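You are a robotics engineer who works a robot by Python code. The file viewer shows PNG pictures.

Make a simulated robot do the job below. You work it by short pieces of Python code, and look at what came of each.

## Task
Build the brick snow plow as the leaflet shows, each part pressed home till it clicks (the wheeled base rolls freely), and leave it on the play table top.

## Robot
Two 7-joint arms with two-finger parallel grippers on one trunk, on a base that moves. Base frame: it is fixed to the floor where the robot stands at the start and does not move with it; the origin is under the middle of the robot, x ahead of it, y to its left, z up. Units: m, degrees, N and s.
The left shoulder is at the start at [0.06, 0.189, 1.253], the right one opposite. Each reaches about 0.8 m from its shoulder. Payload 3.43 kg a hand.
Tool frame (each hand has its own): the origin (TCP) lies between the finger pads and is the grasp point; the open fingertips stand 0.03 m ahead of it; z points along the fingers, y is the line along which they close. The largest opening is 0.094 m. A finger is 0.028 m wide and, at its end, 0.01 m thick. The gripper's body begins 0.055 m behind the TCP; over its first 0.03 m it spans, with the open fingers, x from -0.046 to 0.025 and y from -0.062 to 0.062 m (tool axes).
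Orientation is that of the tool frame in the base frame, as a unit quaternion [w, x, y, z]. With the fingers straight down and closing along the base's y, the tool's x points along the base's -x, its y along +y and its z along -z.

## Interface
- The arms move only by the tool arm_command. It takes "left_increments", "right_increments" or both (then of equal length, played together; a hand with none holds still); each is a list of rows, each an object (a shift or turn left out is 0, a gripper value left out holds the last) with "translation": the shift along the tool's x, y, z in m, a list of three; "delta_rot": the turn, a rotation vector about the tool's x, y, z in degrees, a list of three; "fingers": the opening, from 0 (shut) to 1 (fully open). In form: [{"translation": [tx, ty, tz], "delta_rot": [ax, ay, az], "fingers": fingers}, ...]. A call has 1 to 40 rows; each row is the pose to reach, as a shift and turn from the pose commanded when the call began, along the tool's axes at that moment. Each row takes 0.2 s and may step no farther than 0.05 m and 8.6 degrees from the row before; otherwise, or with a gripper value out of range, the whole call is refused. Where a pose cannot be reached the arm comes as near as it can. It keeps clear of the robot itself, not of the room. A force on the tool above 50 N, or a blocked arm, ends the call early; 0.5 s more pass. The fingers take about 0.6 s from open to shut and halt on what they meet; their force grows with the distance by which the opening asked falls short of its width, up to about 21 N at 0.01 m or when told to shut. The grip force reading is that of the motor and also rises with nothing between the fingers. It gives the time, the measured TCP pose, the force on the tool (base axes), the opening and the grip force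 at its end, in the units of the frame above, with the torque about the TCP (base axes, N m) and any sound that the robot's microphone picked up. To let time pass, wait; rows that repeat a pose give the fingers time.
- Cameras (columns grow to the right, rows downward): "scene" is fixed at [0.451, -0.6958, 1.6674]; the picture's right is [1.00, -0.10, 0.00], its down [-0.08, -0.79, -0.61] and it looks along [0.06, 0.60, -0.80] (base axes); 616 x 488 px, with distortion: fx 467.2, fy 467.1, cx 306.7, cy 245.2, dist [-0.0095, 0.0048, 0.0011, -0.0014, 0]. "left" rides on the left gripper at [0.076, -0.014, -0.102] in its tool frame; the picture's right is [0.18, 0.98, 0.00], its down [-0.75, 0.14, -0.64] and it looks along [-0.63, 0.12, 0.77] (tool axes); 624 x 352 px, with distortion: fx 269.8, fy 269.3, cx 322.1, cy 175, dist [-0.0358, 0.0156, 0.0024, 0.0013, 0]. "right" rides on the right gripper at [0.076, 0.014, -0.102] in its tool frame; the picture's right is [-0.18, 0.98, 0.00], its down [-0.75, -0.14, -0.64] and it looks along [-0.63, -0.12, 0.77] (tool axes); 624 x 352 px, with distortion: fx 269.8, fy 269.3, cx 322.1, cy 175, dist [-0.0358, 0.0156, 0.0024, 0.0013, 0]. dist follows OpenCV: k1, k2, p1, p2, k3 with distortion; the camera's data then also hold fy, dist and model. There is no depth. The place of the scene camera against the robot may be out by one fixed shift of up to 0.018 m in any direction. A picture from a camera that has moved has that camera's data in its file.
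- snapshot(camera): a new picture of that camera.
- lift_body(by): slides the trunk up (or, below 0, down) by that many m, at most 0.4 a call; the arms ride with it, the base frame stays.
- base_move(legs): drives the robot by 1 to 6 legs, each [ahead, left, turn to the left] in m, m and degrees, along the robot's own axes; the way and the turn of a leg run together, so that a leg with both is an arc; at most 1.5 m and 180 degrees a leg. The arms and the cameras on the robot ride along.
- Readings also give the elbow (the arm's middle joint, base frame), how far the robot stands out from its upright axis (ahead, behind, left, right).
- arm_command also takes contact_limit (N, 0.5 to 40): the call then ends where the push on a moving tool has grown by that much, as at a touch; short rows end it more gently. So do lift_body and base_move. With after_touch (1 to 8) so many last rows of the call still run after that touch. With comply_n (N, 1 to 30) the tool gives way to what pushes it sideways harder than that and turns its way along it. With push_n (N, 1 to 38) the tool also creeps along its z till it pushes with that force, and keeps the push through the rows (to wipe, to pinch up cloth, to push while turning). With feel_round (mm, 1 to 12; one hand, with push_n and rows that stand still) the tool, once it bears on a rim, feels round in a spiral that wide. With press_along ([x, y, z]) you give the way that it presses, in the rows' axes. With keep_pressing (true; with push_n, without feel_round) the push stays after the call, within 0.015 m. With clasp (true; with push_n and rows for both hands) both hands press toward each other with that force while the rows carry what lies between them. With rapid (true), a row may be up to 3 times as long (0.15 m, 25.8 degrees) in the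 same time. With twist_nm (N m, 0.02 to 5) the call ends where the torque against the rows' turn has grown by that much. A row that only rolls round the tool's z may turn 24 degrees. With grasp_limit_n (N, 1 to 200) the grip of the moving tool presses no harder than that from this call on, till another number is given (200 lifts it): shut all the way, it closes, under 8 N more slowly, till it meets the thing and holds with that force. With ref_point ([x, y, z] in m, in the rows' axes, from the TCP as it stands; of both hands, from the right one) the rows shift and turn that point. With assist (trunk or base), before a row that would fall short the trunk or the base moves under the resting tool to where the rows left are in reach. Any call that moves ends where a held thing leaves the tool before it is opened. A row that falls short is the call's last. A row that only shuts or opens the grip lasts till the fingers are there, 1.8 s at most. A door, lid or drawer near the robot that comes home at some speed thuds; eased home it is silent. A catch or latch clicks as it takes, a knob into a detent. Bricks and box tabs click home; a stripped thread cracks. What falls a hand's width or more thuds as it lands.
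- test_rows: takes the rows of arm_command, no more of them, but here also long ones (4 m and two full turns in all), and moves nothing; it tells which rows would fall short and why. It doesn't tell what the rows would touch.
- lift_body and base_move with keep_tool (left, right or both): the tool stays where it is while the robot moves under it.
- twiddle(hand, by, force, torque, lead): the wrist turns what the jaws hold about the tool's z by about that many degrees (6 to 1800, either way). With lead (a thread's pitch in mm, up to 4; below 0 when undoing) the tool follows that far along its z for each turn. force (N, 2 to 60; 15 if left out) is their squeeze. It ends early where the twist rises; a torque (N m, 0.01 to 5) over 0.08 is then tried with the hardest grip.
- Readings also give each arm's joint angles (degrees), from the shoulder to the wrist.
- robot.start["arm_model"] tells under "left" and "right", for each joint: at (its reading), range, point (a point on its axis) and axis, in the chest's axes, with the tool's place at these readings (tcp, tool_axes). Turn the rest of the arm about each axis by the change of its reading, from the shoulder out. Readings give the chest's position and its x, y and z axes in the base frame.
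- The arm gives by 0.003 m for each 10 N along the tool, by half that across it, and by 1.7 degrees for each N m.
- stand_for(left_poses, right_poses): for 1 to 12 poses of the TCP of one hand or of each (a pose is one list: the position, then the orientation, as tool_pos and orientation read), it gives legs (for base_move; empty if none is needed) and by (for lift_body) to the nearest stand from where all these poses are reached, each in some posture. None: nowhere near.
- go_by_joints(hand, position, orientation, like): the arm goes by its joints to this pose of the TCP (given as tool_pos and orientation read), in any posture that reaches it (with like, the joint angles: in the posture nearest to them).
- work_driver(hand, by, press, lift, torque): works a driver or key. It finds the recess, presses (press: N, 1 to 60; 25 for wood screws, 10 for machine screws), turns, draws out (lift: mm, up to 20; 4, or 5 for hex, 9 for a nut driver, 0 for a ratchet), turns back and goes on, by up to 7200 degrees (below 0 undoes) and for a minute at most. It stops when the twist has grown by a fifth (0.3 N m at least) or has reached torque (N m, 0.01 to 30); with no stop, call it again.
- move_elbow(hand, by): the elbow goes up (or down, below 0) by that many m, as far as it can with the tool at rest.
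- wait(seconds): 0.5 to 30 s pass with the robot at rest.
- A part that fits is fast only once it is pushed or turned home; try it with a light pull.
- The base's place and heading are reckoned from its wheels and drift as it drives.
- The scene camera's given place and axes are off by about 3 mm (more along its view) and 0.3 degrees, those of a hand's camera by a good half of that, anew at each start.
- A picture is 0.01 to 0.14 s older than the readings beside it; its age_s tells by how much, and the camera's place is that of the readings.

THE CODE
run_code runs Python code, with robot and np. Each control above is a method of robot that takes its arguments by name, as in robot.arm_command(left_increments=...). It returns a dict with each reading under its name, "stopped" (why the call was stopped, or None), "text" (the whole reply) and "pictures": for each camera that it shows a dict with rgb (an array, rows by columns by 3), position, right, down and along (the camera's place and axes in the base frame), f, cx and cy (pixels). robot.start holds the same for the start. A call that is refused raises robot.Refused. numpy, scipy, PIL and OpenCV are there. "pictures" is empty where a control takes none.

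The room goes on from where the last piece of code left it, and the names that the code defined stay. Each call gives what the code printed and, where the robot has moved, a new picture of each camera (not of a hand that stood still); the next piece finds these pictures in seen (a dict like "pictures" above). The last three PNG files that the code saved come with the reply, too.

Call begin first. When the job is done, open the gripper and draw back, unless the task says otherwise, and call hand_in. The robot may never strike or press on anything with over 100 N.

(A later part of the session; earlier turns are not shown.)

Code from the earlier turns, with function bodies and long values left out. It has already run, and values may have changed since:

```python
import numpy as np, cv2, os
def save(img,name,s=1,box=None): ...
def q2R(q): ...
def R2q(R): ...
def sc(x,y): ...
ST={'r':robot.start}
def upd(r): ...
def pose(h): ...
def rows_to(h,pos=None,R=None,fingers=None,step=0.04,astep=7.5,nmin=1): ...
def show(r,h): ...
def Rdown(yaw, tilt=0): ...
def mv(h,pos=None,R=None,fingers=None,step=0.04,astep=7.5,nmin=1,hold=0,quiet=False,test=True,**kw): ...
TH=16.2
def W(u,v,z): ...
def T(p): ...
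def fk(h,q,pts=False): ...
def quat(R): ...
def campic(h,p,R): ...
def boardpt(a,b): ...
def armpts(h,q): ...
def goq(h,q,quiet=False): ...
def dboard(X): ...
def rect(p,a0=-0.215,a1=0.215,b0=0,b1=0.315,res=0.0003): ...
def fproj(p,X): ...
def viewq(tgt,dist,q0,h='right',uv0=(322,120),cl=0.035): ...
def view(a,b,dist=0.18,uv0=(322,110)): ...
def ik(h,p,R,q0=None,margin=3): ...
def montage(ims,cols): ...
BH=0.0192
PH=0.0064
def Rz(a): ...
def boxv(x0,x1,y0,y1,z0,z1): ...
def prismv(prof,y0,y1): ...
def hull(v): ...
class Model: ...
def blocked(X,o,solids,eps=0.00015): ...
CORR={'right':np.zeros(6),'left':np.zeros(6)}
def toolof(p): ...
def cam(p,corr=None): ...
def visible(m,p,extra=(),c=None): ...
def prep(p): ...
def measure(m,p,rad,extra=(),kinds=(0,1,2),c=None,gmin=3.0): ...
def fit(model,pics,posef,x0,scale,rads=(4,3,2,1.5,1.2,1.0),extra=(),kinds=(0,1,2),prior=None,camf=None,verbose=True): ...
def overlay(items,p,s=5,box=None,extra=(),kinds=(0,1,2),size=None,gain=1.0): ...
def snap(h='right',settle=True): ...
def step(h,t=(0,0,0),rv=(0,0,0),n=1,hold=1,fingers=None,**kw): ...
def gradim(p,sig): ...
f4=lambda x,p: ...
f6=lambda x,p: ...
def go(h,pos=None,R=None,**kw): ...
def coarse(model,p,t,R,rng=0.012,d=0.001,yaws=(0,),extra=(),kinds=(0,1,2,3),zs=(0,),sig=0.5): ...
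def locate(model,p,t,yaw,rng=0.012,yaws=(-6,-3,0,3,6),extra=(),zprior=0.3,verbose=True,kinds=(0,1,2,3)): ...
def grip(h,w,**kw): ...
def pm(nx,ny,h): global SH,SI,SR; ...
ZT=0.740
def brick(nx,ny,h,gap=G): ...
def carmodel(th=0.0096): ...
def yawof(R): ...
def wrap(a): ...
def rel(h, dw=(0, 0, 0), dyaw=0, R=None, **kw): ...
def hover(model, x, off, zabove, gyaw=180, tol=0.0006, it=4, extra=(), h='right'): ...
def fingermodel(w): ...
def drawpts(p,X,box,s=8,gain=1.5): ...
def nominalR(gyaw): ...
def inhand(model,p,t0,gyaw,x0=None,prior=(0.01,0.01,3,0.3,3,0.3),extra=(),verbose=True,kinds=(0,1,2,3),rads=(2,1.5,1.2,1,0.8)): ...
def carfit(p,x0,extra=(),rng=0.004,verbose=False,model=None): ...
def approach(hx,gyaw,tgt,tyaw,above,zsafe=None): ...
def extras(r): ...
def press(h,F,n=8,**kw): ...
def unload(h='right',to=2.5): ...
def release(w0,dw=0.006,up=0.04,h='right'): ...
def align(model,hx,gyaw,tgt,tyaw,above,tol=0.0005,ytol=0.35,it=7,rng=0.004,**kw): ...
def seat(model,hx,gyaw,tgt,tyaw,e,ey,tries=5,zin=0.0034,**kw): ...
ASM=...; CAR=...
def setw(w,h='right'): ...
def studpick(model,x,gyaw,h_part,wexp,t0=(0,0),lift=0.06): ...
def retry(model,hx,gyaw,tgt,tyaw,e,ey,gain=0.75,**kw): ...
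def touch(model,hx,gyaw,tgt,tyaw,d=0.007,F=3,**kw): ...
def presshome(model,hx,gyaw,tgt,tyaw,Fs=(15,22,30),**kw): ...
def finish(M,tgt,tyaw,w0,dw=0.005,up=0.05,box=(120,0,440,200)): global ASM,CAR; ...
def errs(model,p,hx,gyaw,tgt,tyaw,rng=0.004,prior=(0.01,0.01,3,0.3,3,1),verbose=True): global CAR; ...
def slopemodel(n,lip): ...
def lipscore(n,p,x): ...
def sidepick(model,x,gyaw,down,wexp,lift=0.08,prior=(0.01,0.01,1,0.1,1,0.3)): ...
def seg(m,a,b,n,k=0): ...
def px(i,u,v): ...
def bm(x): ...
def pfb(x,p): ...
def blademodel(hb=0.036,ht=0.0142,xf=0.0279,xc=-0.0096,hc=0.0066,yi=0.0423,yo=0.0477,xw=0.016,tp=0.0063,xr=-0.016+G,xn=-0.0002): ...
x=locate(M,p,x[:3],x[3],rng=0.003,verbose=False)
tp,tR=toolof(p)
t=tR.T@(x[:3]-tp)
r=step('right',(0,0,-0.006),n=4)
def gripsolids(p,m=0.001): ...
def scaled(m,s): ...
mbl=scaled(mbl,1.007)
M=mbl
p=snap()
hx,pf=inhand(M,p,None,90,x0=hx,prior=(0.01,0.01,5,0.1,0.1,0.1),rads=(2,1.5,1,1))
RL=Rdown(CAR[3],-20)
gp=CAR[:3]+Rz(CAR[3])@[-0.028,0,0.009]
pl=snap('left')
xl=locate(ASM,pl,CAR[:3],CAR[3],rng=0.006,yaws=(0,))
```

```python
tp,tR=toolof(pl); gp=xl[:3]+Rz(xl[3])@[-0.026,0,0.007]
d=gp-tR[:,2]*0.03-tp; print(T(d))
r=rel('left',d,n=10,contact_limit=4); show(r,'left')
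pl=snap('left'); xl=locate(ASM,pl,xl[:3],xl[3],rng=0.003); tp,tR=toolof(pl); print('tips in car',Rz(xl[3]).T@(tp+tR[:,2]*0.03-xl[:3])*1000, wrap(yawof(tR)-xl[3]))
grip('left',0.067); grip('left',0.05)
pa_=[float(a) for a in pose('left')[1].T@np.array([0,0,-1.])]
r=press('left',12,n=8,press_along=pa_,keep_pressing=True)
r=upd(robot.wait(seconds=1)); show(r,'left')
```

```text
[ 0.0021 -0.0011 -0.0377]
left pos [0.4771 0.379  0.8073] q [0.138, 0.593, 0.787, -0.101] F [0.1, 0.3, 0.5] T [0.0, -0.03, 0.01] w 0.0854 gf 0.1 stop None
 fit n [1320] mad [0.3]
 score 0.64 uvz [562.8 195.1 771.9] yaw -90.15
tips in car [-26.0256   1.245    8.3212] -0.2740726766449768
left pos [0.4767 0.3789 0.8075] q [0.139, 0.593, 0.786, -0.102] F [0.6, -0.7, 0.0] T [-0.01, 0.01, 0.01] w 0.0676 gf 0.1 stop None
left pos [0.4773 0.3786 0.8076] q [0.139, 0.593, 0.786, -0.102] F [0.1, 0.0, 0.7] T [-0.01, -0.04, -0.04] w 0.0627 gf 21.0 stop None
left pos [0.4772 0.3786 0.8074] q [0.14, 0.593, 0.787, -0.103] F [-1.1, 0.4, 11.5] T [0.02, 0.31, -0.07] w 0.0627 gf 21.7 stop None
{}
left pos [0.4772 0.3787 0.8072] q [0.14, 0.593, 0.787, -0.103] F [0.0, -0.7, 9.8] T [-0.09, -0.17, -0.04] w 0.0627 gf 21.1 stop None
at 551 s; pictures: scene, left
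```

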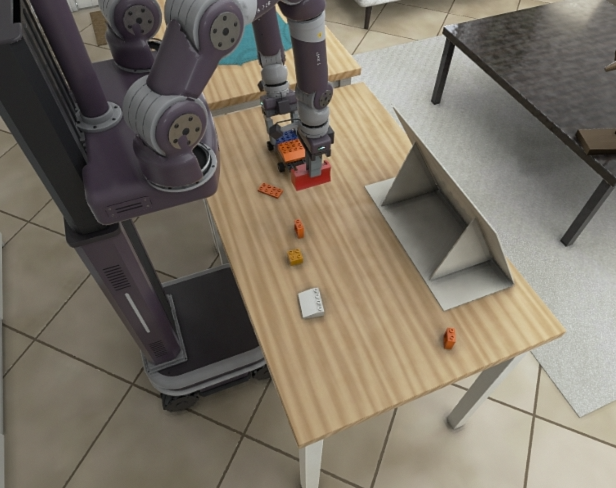

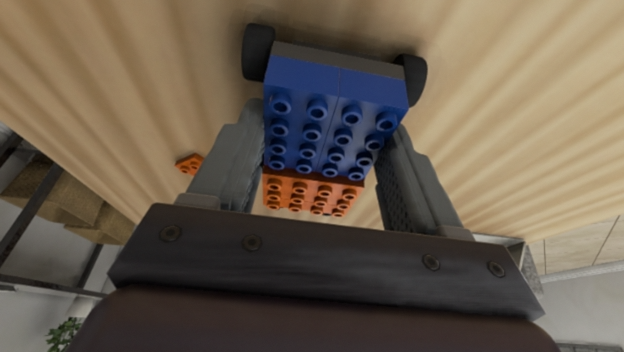

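```python
LEFTOCC=[]
def leftsolids():
    pl=snap('left',settle=False); return gripsolids(pl)
LEFTOCC=leftsolids()
def carfit(p,x0,extra=(),rng=0.004,verbose=False,model=None):
    return locate(ASM if model is None else model,p,x0[:3],x0[3],rng=rng,yaws=(0,) if rng<0.005 else (-1.5,0,1.5),extra=list(extra)+LEFTOCC,verbose=verbose,zprior=0.5)
tgt=(0.080,0,PH); TY=0; GY=90
PR=(0.01,0.01,5,0.1,0.3,0.3)
approach(hx,GY,(tgt[0]+0.012,0,tgt[2]),TY,0.02,zsafe=0.87)
p=snap(); e,ey,hx,held,ht=errs(M,p,hx,GY,tgt,TY,rng=0.006,prior=PR)
save(overlay([ASM.moved(*f4(CAR,0)),held],p,4,box=(270,0,600,220),gain=1.2,extra=LEFTOCC),'a.png')
```

```text
part-target (car x,y,z) mm [11.28 -2.02 18.26] yaw -0.15 lean [-1.81  0.54] | hand [ 0.66 21.69 36.26] [-0.07  1.87  0.32] | car [563.4 194.6 773.4] -90.34
at 557 s; pictures: scene, right, a.png
```

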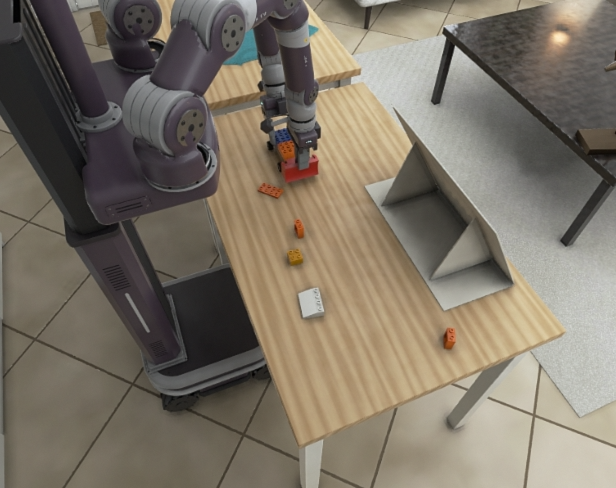

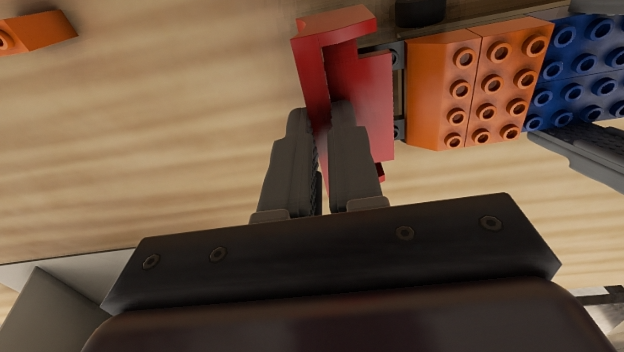

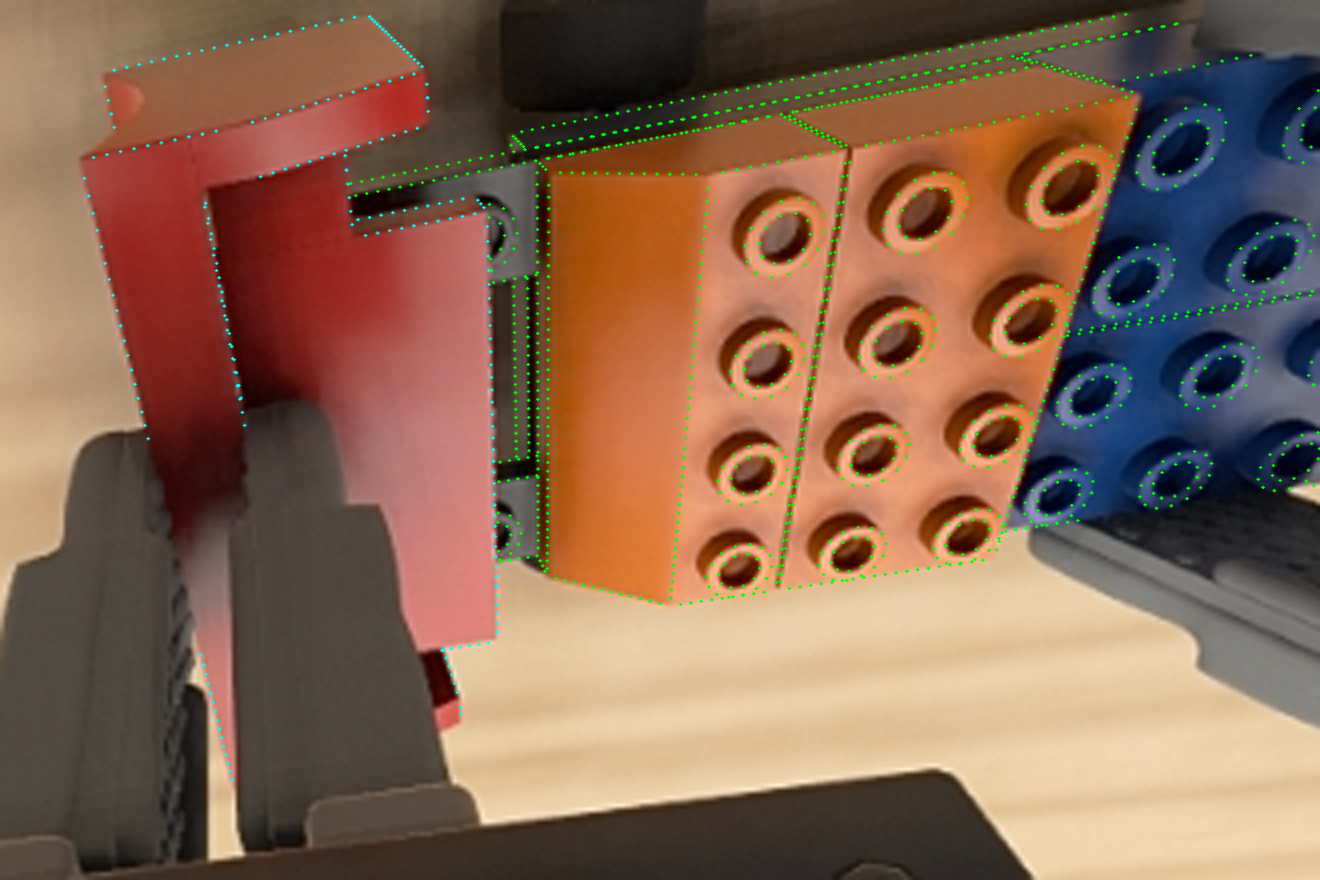

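```python
e,ey,hx,held,p=align(M,hx,GY,(tgt[0]+0.0025,0,tgt[2]),TY,0.008,tol=0.001,prior=PR)
e,ey,hx,held,p=align(M,hx,GY,(tgt[0]+0.0003,0,tgt[2]),TY,0.0068,prior=PR)
e,ey,hx,held,p=touch(M,hx,GY,tgt,TY,d=0.007,F=2.5,prior=PR)
show(ST['r'],'left')
save(overlay([ASM.moved(*f4(CAR,0)),held],p,4,box=(270,0,600,220),gain=1.2,extra=LEFTOCC),'a.png')
```

```text
part-target (car x,y,z) mm [ 8.85 -2.16 18.3 ] yaw -0.18 lean [-1.88  0.55] | hand [ 0.65 21.67 36.28] [-0.09  1.95  0.34] | car [563.5 194.7 773.5] -90.30
 part-target (car x,y,z) mm [0.43 0.46 8.21] yaw -0.22 lean [-1.91  0.52] | hand [ 0.64 21.65 36.28] [-0.06  2.09  0.29] | car [562.8 196.  771.8] -90.14
 part-target (car x,y,z) mm [2.82 0.36 8.28] yaw -0.25 lean [-1.92  0.55] | hand [ 0.63 21.64 36.29] [-0.05  2.11  0.33] | car [562.9 196.2 771.8] -90.13
 part-target (car x,y,z) mm [0.29 0.65 6.81] yaw -0.29 lean [-2.07  0.49] | hand [ 0.66 21.63 36.29] [-0.06  2.13  0.28] | car [563.7 194.7 772.3] -90.27
 part-target (car x,y,z) mm [ 0.75 -0.36  7.32] yaw 0.19 lean [-1.93  0.28] | hand [ 0.75 21.6  36.27] [ 0.02  1.92 -0.07] | car [563.7 195.9 771.9] -90.24
 part-target (car x,y,z) mm [0.3  0.17 7.3 ] yaw 0.09 lean [-1.96  0.15] | hand [ 0.76 21.58 36.26] [ 0.01  2.05 -0.07] | car [564.3 195.6 773.4] -90.12
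  touch stopped in row 8 ( [0.4, -0.2, -0.2] {}
 part-target (car x,y,z) mm [ 0.45 -0.55  5.05] yaw 0.13 lean [-2.13  0.35] | hand [ 0.75 21.54 36.28] [ 0.01  2.15 -0.06] | car [562.8 195.1 771.9] -90.22
left pos [0.4774 0.3796 0.8053] q [0.137, 0.593, 0.787, -0.104] F [-0.5, -0.5, 12.6] T [0.1, 0.02, 0.07] w 0.0625 gf 21.1 stop None
at 583 s; pictures: scene, right, a.png
```

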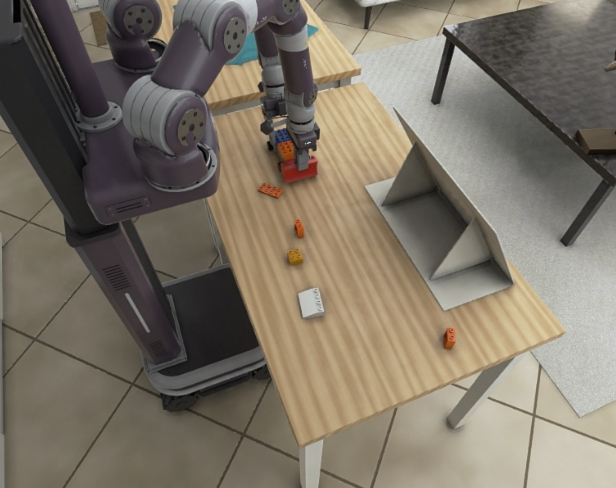

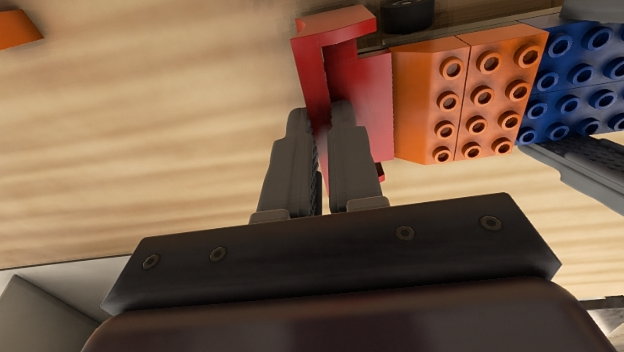

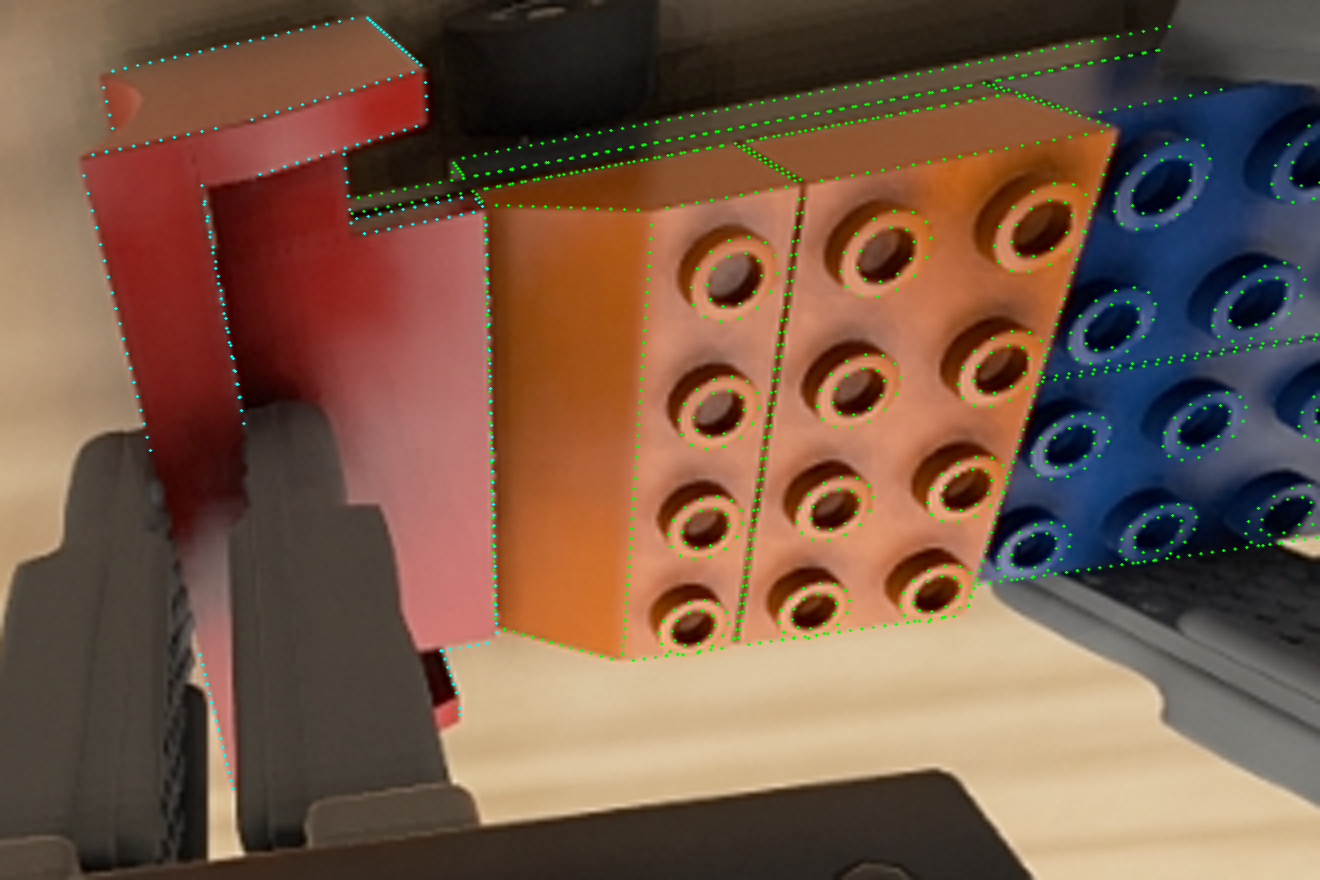

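```python
e,ey,hx=seat(M,hx,GY,tgt,TY,e,ey,tries=4,zin=0.0039,F=2.5,prior=PR)
show(ST['r'],'left'); show(ST['r'],'right')
```

```text
touch stopped in row 11  [-0.1, 0.1, -0.4] {}
 part-target (car x,y,z) mm [0.31 0.07 3.87] yaw -0.06 lean [-2.34  0.18] | hand [ 0.75 21.49 36.31] [ 0.01  2.35 -0.07] | car [564.3 195.3 772.3] -90.07
left pos [0.4773 0.3797 0.8053] q [0.138, 0.593, 0.787, -0.103] F [1.0, -0.4, 11.8] T [0.02, 0.04, 0.07] w 0.0624 gf 20.6 stop None
right pos [0.5168 0.2485 0.8191] q [-0.003, -0.14, 0.99, 0.0] F [-0.8, 1.7, -1.0] T [0.0, 0.04, -0.01] w 0.0108 gf 21.1 stop None
at 590 s; pictures: scene
```

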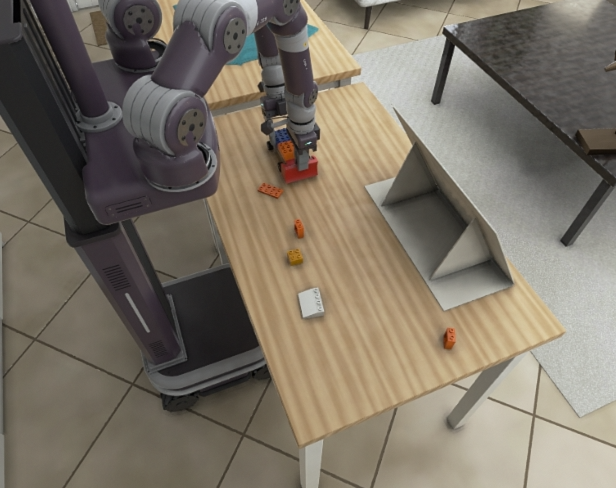

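```python
for F in (5,9):
    r=press('right',F,n=6)
    p=snap(); e,ey,hx,held,ht=errs(M,p,hx,GY,tgt,TY,rng=0.003,prior=(0.01,0.01,2,0.1,0.1,0.3)); show(ST['r'],'left')
    if r.get('heard') or r['stopped']: break
save(overlay([ASM.moved(*f4(CAR,0)),held],p,4,box=(270,0,600,220),gain=1.2,extra=LEFTOCC),'a.png')
```

```text
right pos [0.5169 0.247  0.8179] q [-0.003, -0.14, 0.99, 0.002] F [-2.1, 0.1, 4.3] T [0.1, 0.11, 0.01] w 0.0108 gf 21.0 stop None
{}
 part-target (car x,y,z) mm [0.21 0.17 3.04] yaw -0.02 lean [-1.41  0.34] | hand [ 0.71 21.6  36.42] [ 0.03  1.65 -0.1 ] | car [564.3 196.  773.2] -89.99
left pos [0.4773 0.3797 0.8053] q [0.138, 0.593, 0.787, -0.104] F [-0.2, 0.5, 11.7] T [-0.11, 0.17, 0.05] w 0.0624 gf 21.4 stop None
right pos [0.5165 0.2481 0.8169] q [-0.004, -0.14, 0.99, 0.003] F [-2.1, -2.0, 8.2] T [0.12, 0.13, -0.01] w 0.0109 gf 20.9 stop None
{}
 part-target (car x,y,z) mm [0.05 0.31 2.21] yaw -0.09 lean [-0.38  0.32] | hand [ 0.7  21.81 36.04] [ 0.01  0.75 -0.06] | car [563.9 194.9 772.8] -89.97
left pos [0.4775 0.381  0.8043] q [0.138, 0.593, 0.787, -0.104] F [1.2, 0.5, 11.7] T [0.06, 0.48, 0.03] w 0.0624 gf 20.9 stop None
at 598 s; pictures: scene, a.png
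```

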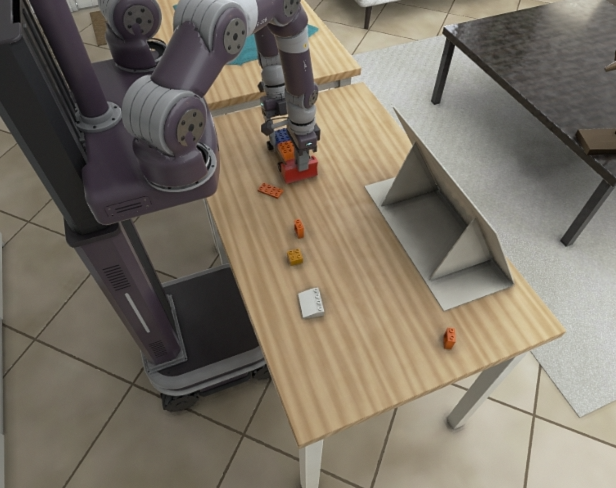

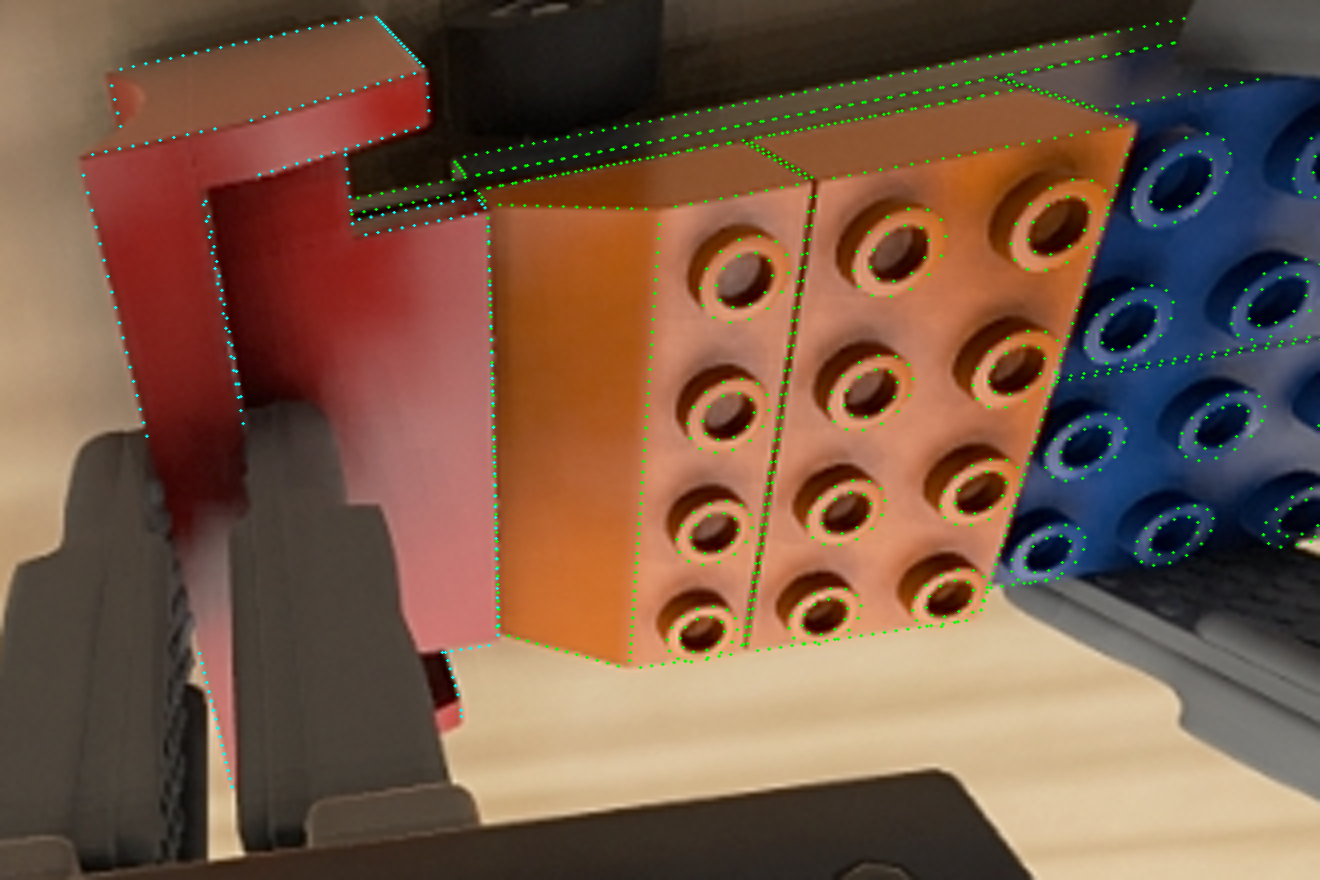

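```python
r=press('right',13,n=6)
p=snap(); e,ey,hx,held,ht=errs(M,p,hx,GY,tgt,TY,rng=0.003,prior=(0.01,0.01,2,0.1,0.1,0.3)); show(ST['r'],'left')
save(overlay([ASM.moved(*f4(CAR,0)),held],p,4,box=(270,0,600,220),gain=1.2,extra=LEFTOCC),'a.png')
```

```text
right pos [0.5164 0.2458 0.8139] q [-0.002, -0.141, 0.99, 0.004] F [-0.8, -1.9, 11.7] T [0.2, 0.05, 0.07] w 0.0109 gf 20.9 stop None
{'heard': 'click'}
 part-target (car x,y,z) mm [0.28 0.17 0.  ] yaw -0.11 lean [0.23 0.16] | hand [ 0.62 21.9  36.04] [-0.    0.09 -0.07] | car [563.9 197.  771.8] -89.94
left pos [0.4775 0.3807 0.8043] q [0.139, 0.591, 0.788, -0.102] F [0.1, 1.8, 12.8] T [-0.02, 0.12, 0.09] w 0.0625 gf 20.5 stop None
at 602 s; pictures: scene, a.png
```

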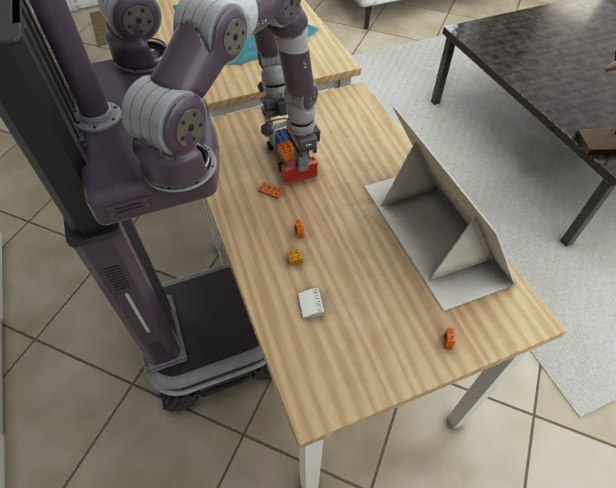

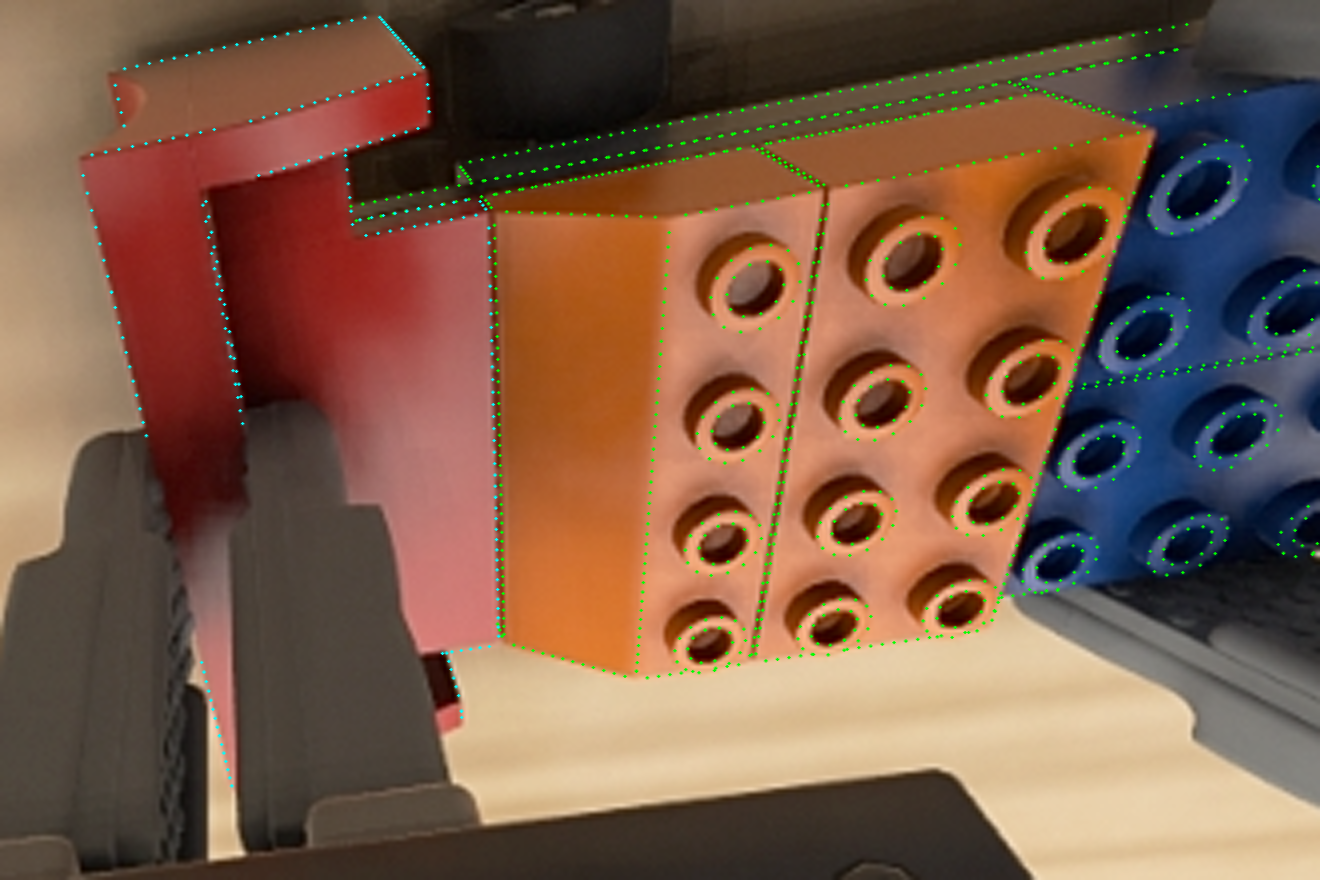

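```python
release(0.012,0.007,0.06)
ASM=ASM+M.moved(np.array(tgt),np.eye(3))
for i in range(3):
    F=upd(robot.wait(seconds=0.5))['left_contact_force'][2]; print('left F',F)
    if F<3: break
    rel('left',(0,0,min(0.004,(F-1.5)*0.00025)),n=2)
grip('left',0.062); grip('left',0.07); grip('left',0.085)
r=step('left',(0,0,-0.05),n=6); show(r,'left')
go('left',W(0.60,0.40,0.92),Rdown(TH-90))
LEFTOCC=[]
grip('right',0.094)
go('right',W(0.56,0.15,0.89),Rdown(TH+90))
p=snap(); CAR=carfit(p,CAR,verbose=True,rng=0.008)
save(overlay([ASM.moved(*f4(CAR,0))],p,4,box=(200,0,440,220),gain=1.2),'a.png')
```

```text
F 3.2
right pos [0.5168 0.2456 0.8143] q [-0.001, -0.141, 0.99, 0.003] F [1.6, -0.2, 2.0] T [0.01, 0.01, -0.04] w 0.0117 gf 1.7 stop None
right pos [0.5169 0.2461 0.814 ] q [-0.001, -0.141, 0.99, 0.003] F [2.0, -0.1, 2.6] T [0.04, -0.09, -0.01] w 0.0187 gf 0.0 stop None
right pos [0.5164 0.2468 0.8719] q [-0.002, -0.141, 0.99, -0.001] F [0.8, 0.3, 1.0] T [-0.02, 0.0, -0.01] w 0.0188 gf 0.1 stop None
left F 13.0
left F 6.9
left F 3.0
left pos [0.4769 0.3788 0.8037] q [0.138, 0.592, 0.787, -0.103] F [-0.9, -0.4, -1.3] T [-0.01, 0.01, -0.06] w 0.0633 gf 2.6 stop None
left pos [0.4765 0.3789 0.8038] q [0.137, 0.592, 0.787, -0.103] F [-0.6, -1.3, 0.6] T [-0.01, 0.01, 0.01] w 0.0703 gf 0.1 stop None
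left pos [0.477  0.3789 0.8038] q [0.138, 0.592, 0.787, -0.104] F [-0.2, -1.1, 0.1] T [-0.02, 0.0, -0.02] w 0.0853 gf 0.1 stop None
left pos [0.4718 0.396  0.8528] q [0.138, 0.592, 0.787, -0.104] F [-0.1, -0.4, 0.4] T [-0.03, 0.03, -0.03] w 0.0853 gf 0.0 stop None
right pos [0.5163 0.2484 0.8725] q [-0.003, -0.141, 0.99, -0.003] F [-0.4, -0.8, 0.2] T [-0.01, 0.0, -0.02] w 0.0936 gf 0.0 stop None
 fit n [1527] mad [0.2]
 score 0.65 uvz [564.2 194.  771. ] yaw -90.26
at 626 s; pictures: scene, right, left, a.png
```

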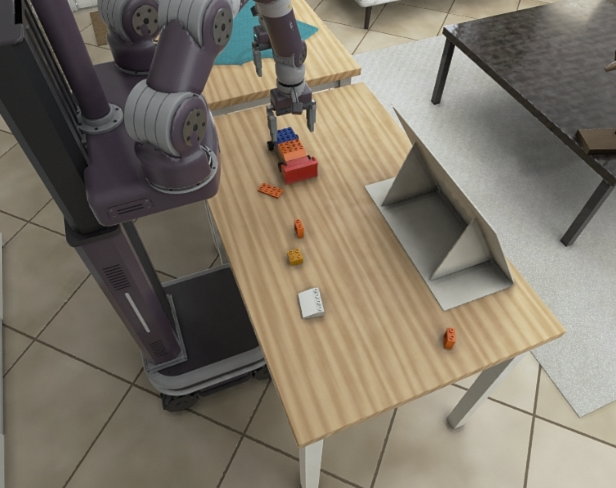

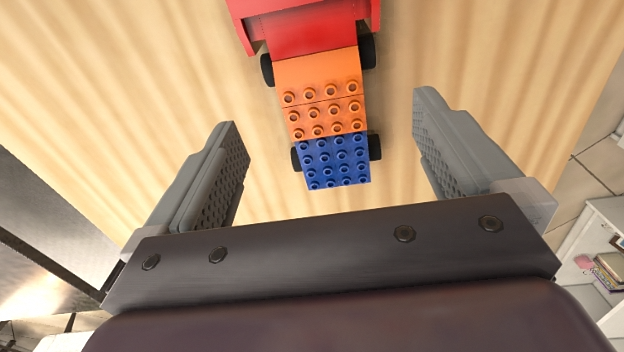

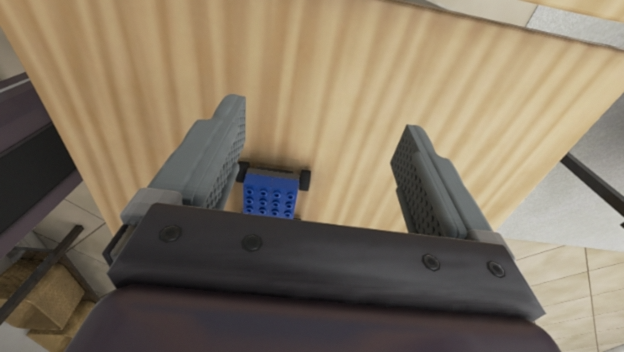

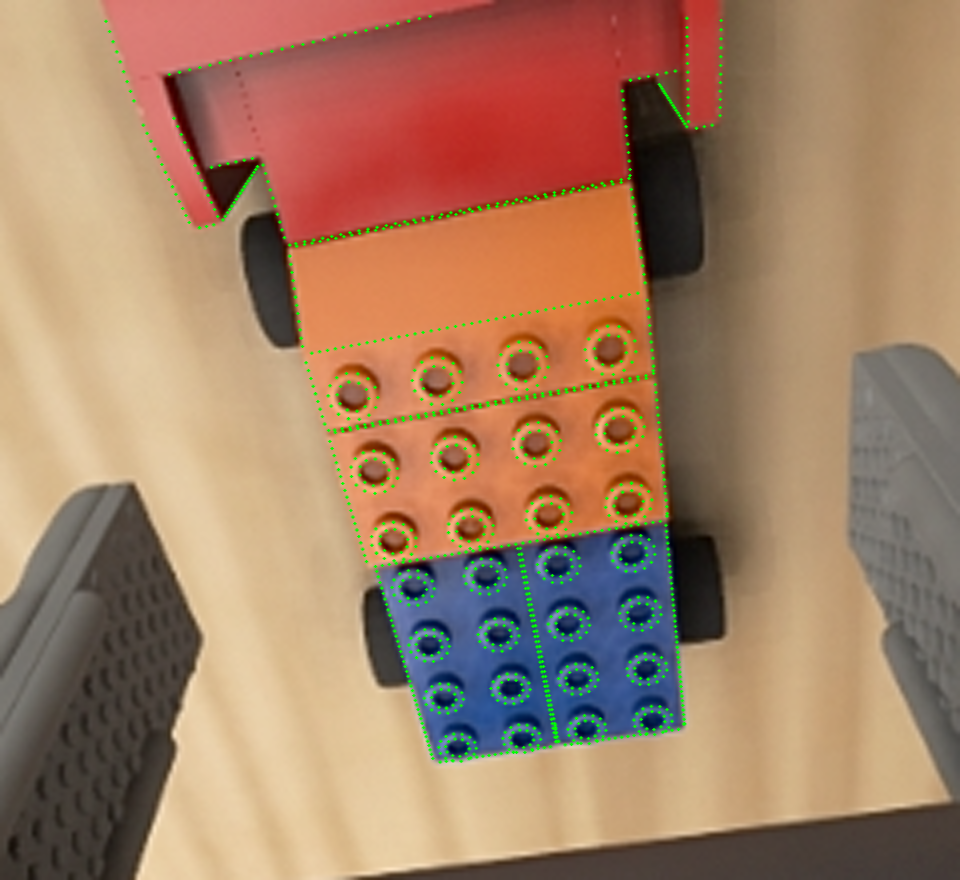

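```python
mws=slopemodel(3,0.0064); M=mws
go('right',W(0.53,-0.12,0.89),Rdown(TH+20))
go('right',W(0.45,-0.293,0.86),Rdown(TH-9))
setw(0.078)
go('right',W(0.445,-0.293,0.82),Rdown(TH-9))
p=snap(); x=locate(M,p,W(0.435,-0.293,ZT),TH+171,rng=0.02,yaws=(-9,-6,-3,0,3,6,9))
print(lipscore(3,p,x))
save(overlay([M.moved(*f4(x,0))],p,6,box=(240,20,400,160),gain=0.8),'b.png')
```

```text
right pos [ 0.5142 -0.1559  0.8575] q [0.0, -0.064, 0.998, 0.0] F [-0.1, -0.9, -1.0] T [-0.02, -0.02, -0.01] w 0.0774 gf 0.1 stop None
 fit n [324] mad [0.15]
 score 0.76 uvz [ 436.1 -291.5  740.3] yaw 169.20
[(np.float64(3.0), -1.63), (np.float64(3.4), -1.46), (np.float64(3.8), -1.3), (np.float64(4.2), -1.13), (np.float64(4.6), -0.97), (np.float64(5.0), -0.8), (np.float64(5.4), -0.63), (np.float64(5.8), -0.46), (np.float64(6.2), -0.29), (np.float64(6.6), -0.12), (np.float64(7.0), 0.06), (np.float64(7.4), 0.24), (np.float64(7.8), 0.41), (np.float64(8.2), 0.59)]
at 633 s; pictures: scene, right, b.png
```

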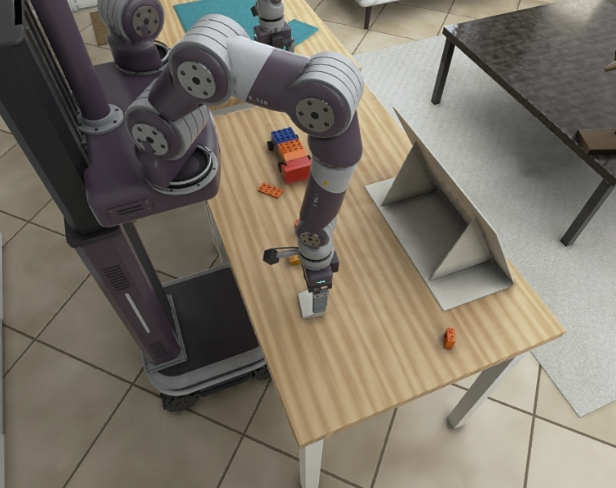

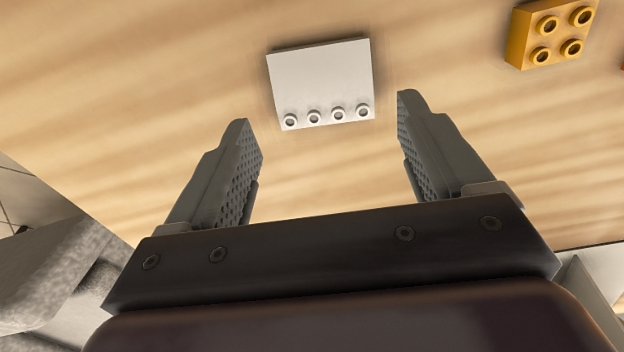

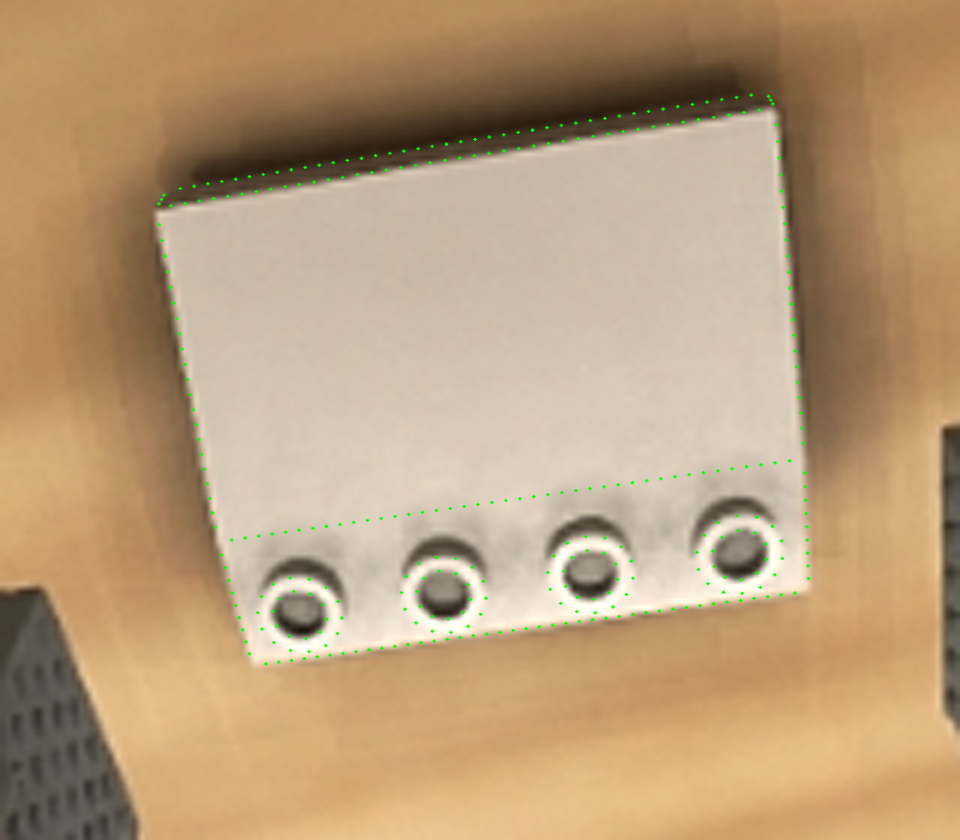

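```python
mws=slopemodel(3,0.0067); M=mws
R=Rdown(x[3]+180); tg=x[:3]
go('right',[tg[0],tg[1],ZT+0.03+0.026],R,step=0.01)
x,p,d=hover(M,x,(0,0,0),0.03+0.025,gyaw=180,tol=0.0008)
hx,pf,p=sidepick(M,x,180,0.0205,0.063,lift=0.11)
save(overlay([M.moved(*pf(hx,p))],p,5,box=(230,40,420,190),gain=0.8),'a.png')
```

```text
hover err uvz [ 2.6  -3.34 -2.33] yaw 0.11 tilt [-0.2  -0.02] partz 0.7416
 hover err uvz [0.18 0.69 0.79] yaw 0.11 tilt [ 0.31 -0.05] partz 0.7409
right pos [ 0.5014 -0.1595  0.774 ] q [0.002, -0.048, 0.999, -0.001] F [1.2, -0.6, -0.1] T [-0.01, -0.02, 0.02] w 0.0774 gf 0.0 stop None
part in tool [ 0.46  0.51 33.36]
right pos [ 0.504  -0.1591  0.774 ] q [0.002, -0.048, 0.999, -0.001] F [-0.5, -0.2, -0.9] T [0.01, 0.01, -0.01] w 0.0653 gf 0.0 stop None
right pos [ 0.5038 -0.1589  0.7742] q [0.001, -0.048, 0.999, -0.001] F [-0.2, 0.9, -0.5] T [-0.02, 0.03, 0.02] w 0.063 gf 21.2 stop None
 fit n [285] mad [0.15]
 in hand mm [ 0.11 -0.2  33.63] yaw,roll,pitch [0.   0.09 0.68]
at 644 s; pictures: scene, right, a.png
```

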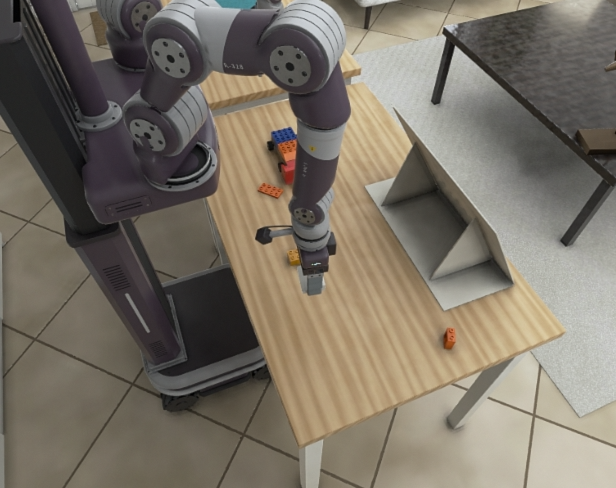

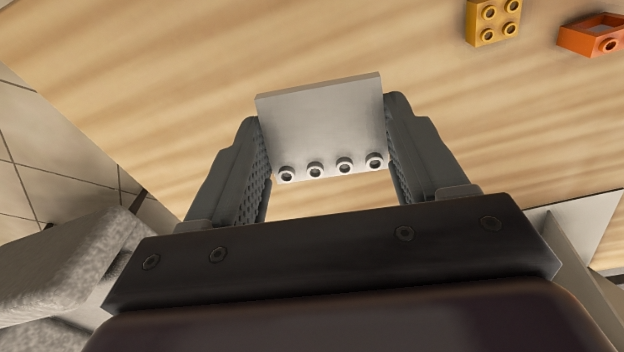

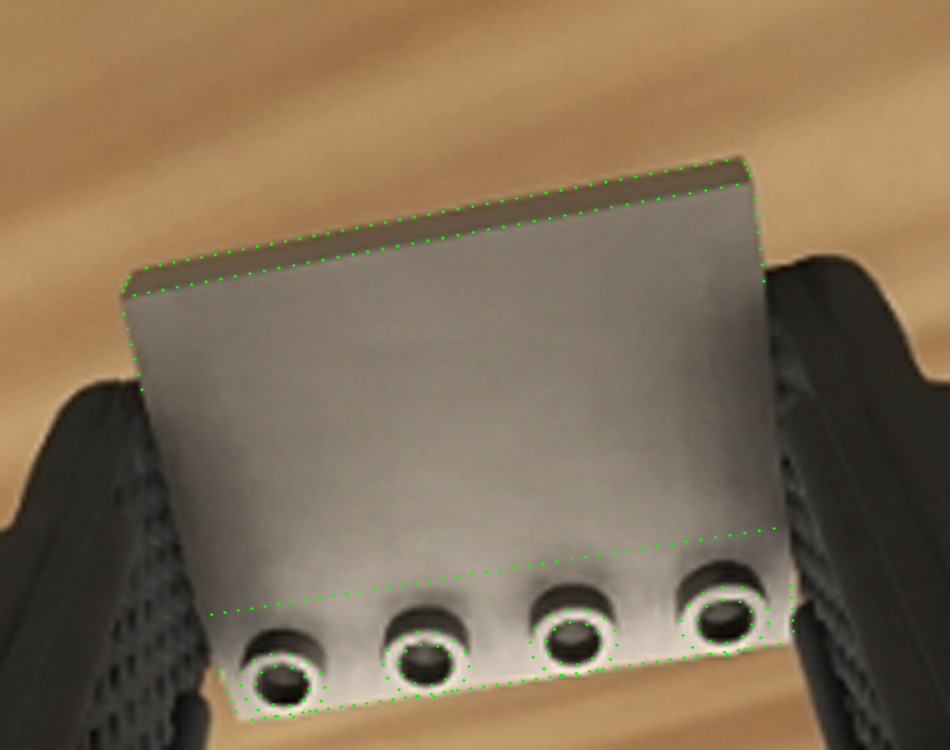

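```python
go('left',W(0.55,0.50,0.95),Rdown(TH-90))
ANCH=hx.copy(); tgt=(-0.024,0,BH); TY=180; GY=180
go('right',W(0.54,-0.05,0.90),Rdown(TH-45),step=0.03)
approach(hx,GY,(tgt[0]-0.004,tgt[1],tgt[2]),TY,0.022,zsafe=0.90)
print(ST['r']['right_joint angles'])
e,ey,hx,held,p=align(M,hx,GY,(tgt[0]-0.002,tgt[1],tgt[2]),TY,0.014,rng=0.008,tol=0.001)
e,ey,hx,held,p=align(M,hx,GY,(tgt[0]-0.0003,tgt[1],tgt[2]),TY,0.0085)
save(overlay([ASM.moved(*f4(CAR,0)),held],p,4,box=(200,0,440,220),gain=1.2),'b.png')
```

```text
[-48.3, 63.6, 16.6, 69.2, 0.6, 30.7, 137.8]
 part-target (car x,y,z) mm [-4.92 -1.53 21.83] yaw 0.04 lean [0.73 0.46] | hand [ 0.19 -0.1  33.55] [-0.02  0.07  0.77] | car [564.3 195.4 772.7] -90.15
 part-target (car x,y,z) mm [-0.3   0.35 13.9 ] yaw 0.05 lean [0.55 0.47] | hand [ 0.19 -0.1  33.52] [-0.03  0.06  0.62] | car [565.1 194.2 772.6] -90.16
 part-target (car x,y,z) mm [-2.01  0.35 13.89] yaw 0.05 lean [0.5  0.47] | hand [ 0.18 -0.1  33.52] [-0.03  0.06  0.57] | car [565.1 194.2 772.6] -90.16
 part-target (car x,y,z) mm [ 0.34 -0.37  8.04] yaw 0.07 lean [ 0.56 -0.13] | hand [ 0.16 -0.11 33.55] [-0.03  0.06  0.44] | car [565.5 194.3 773. ] -90.15
at 656 s; pictures: scene, right, left, b.png
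```

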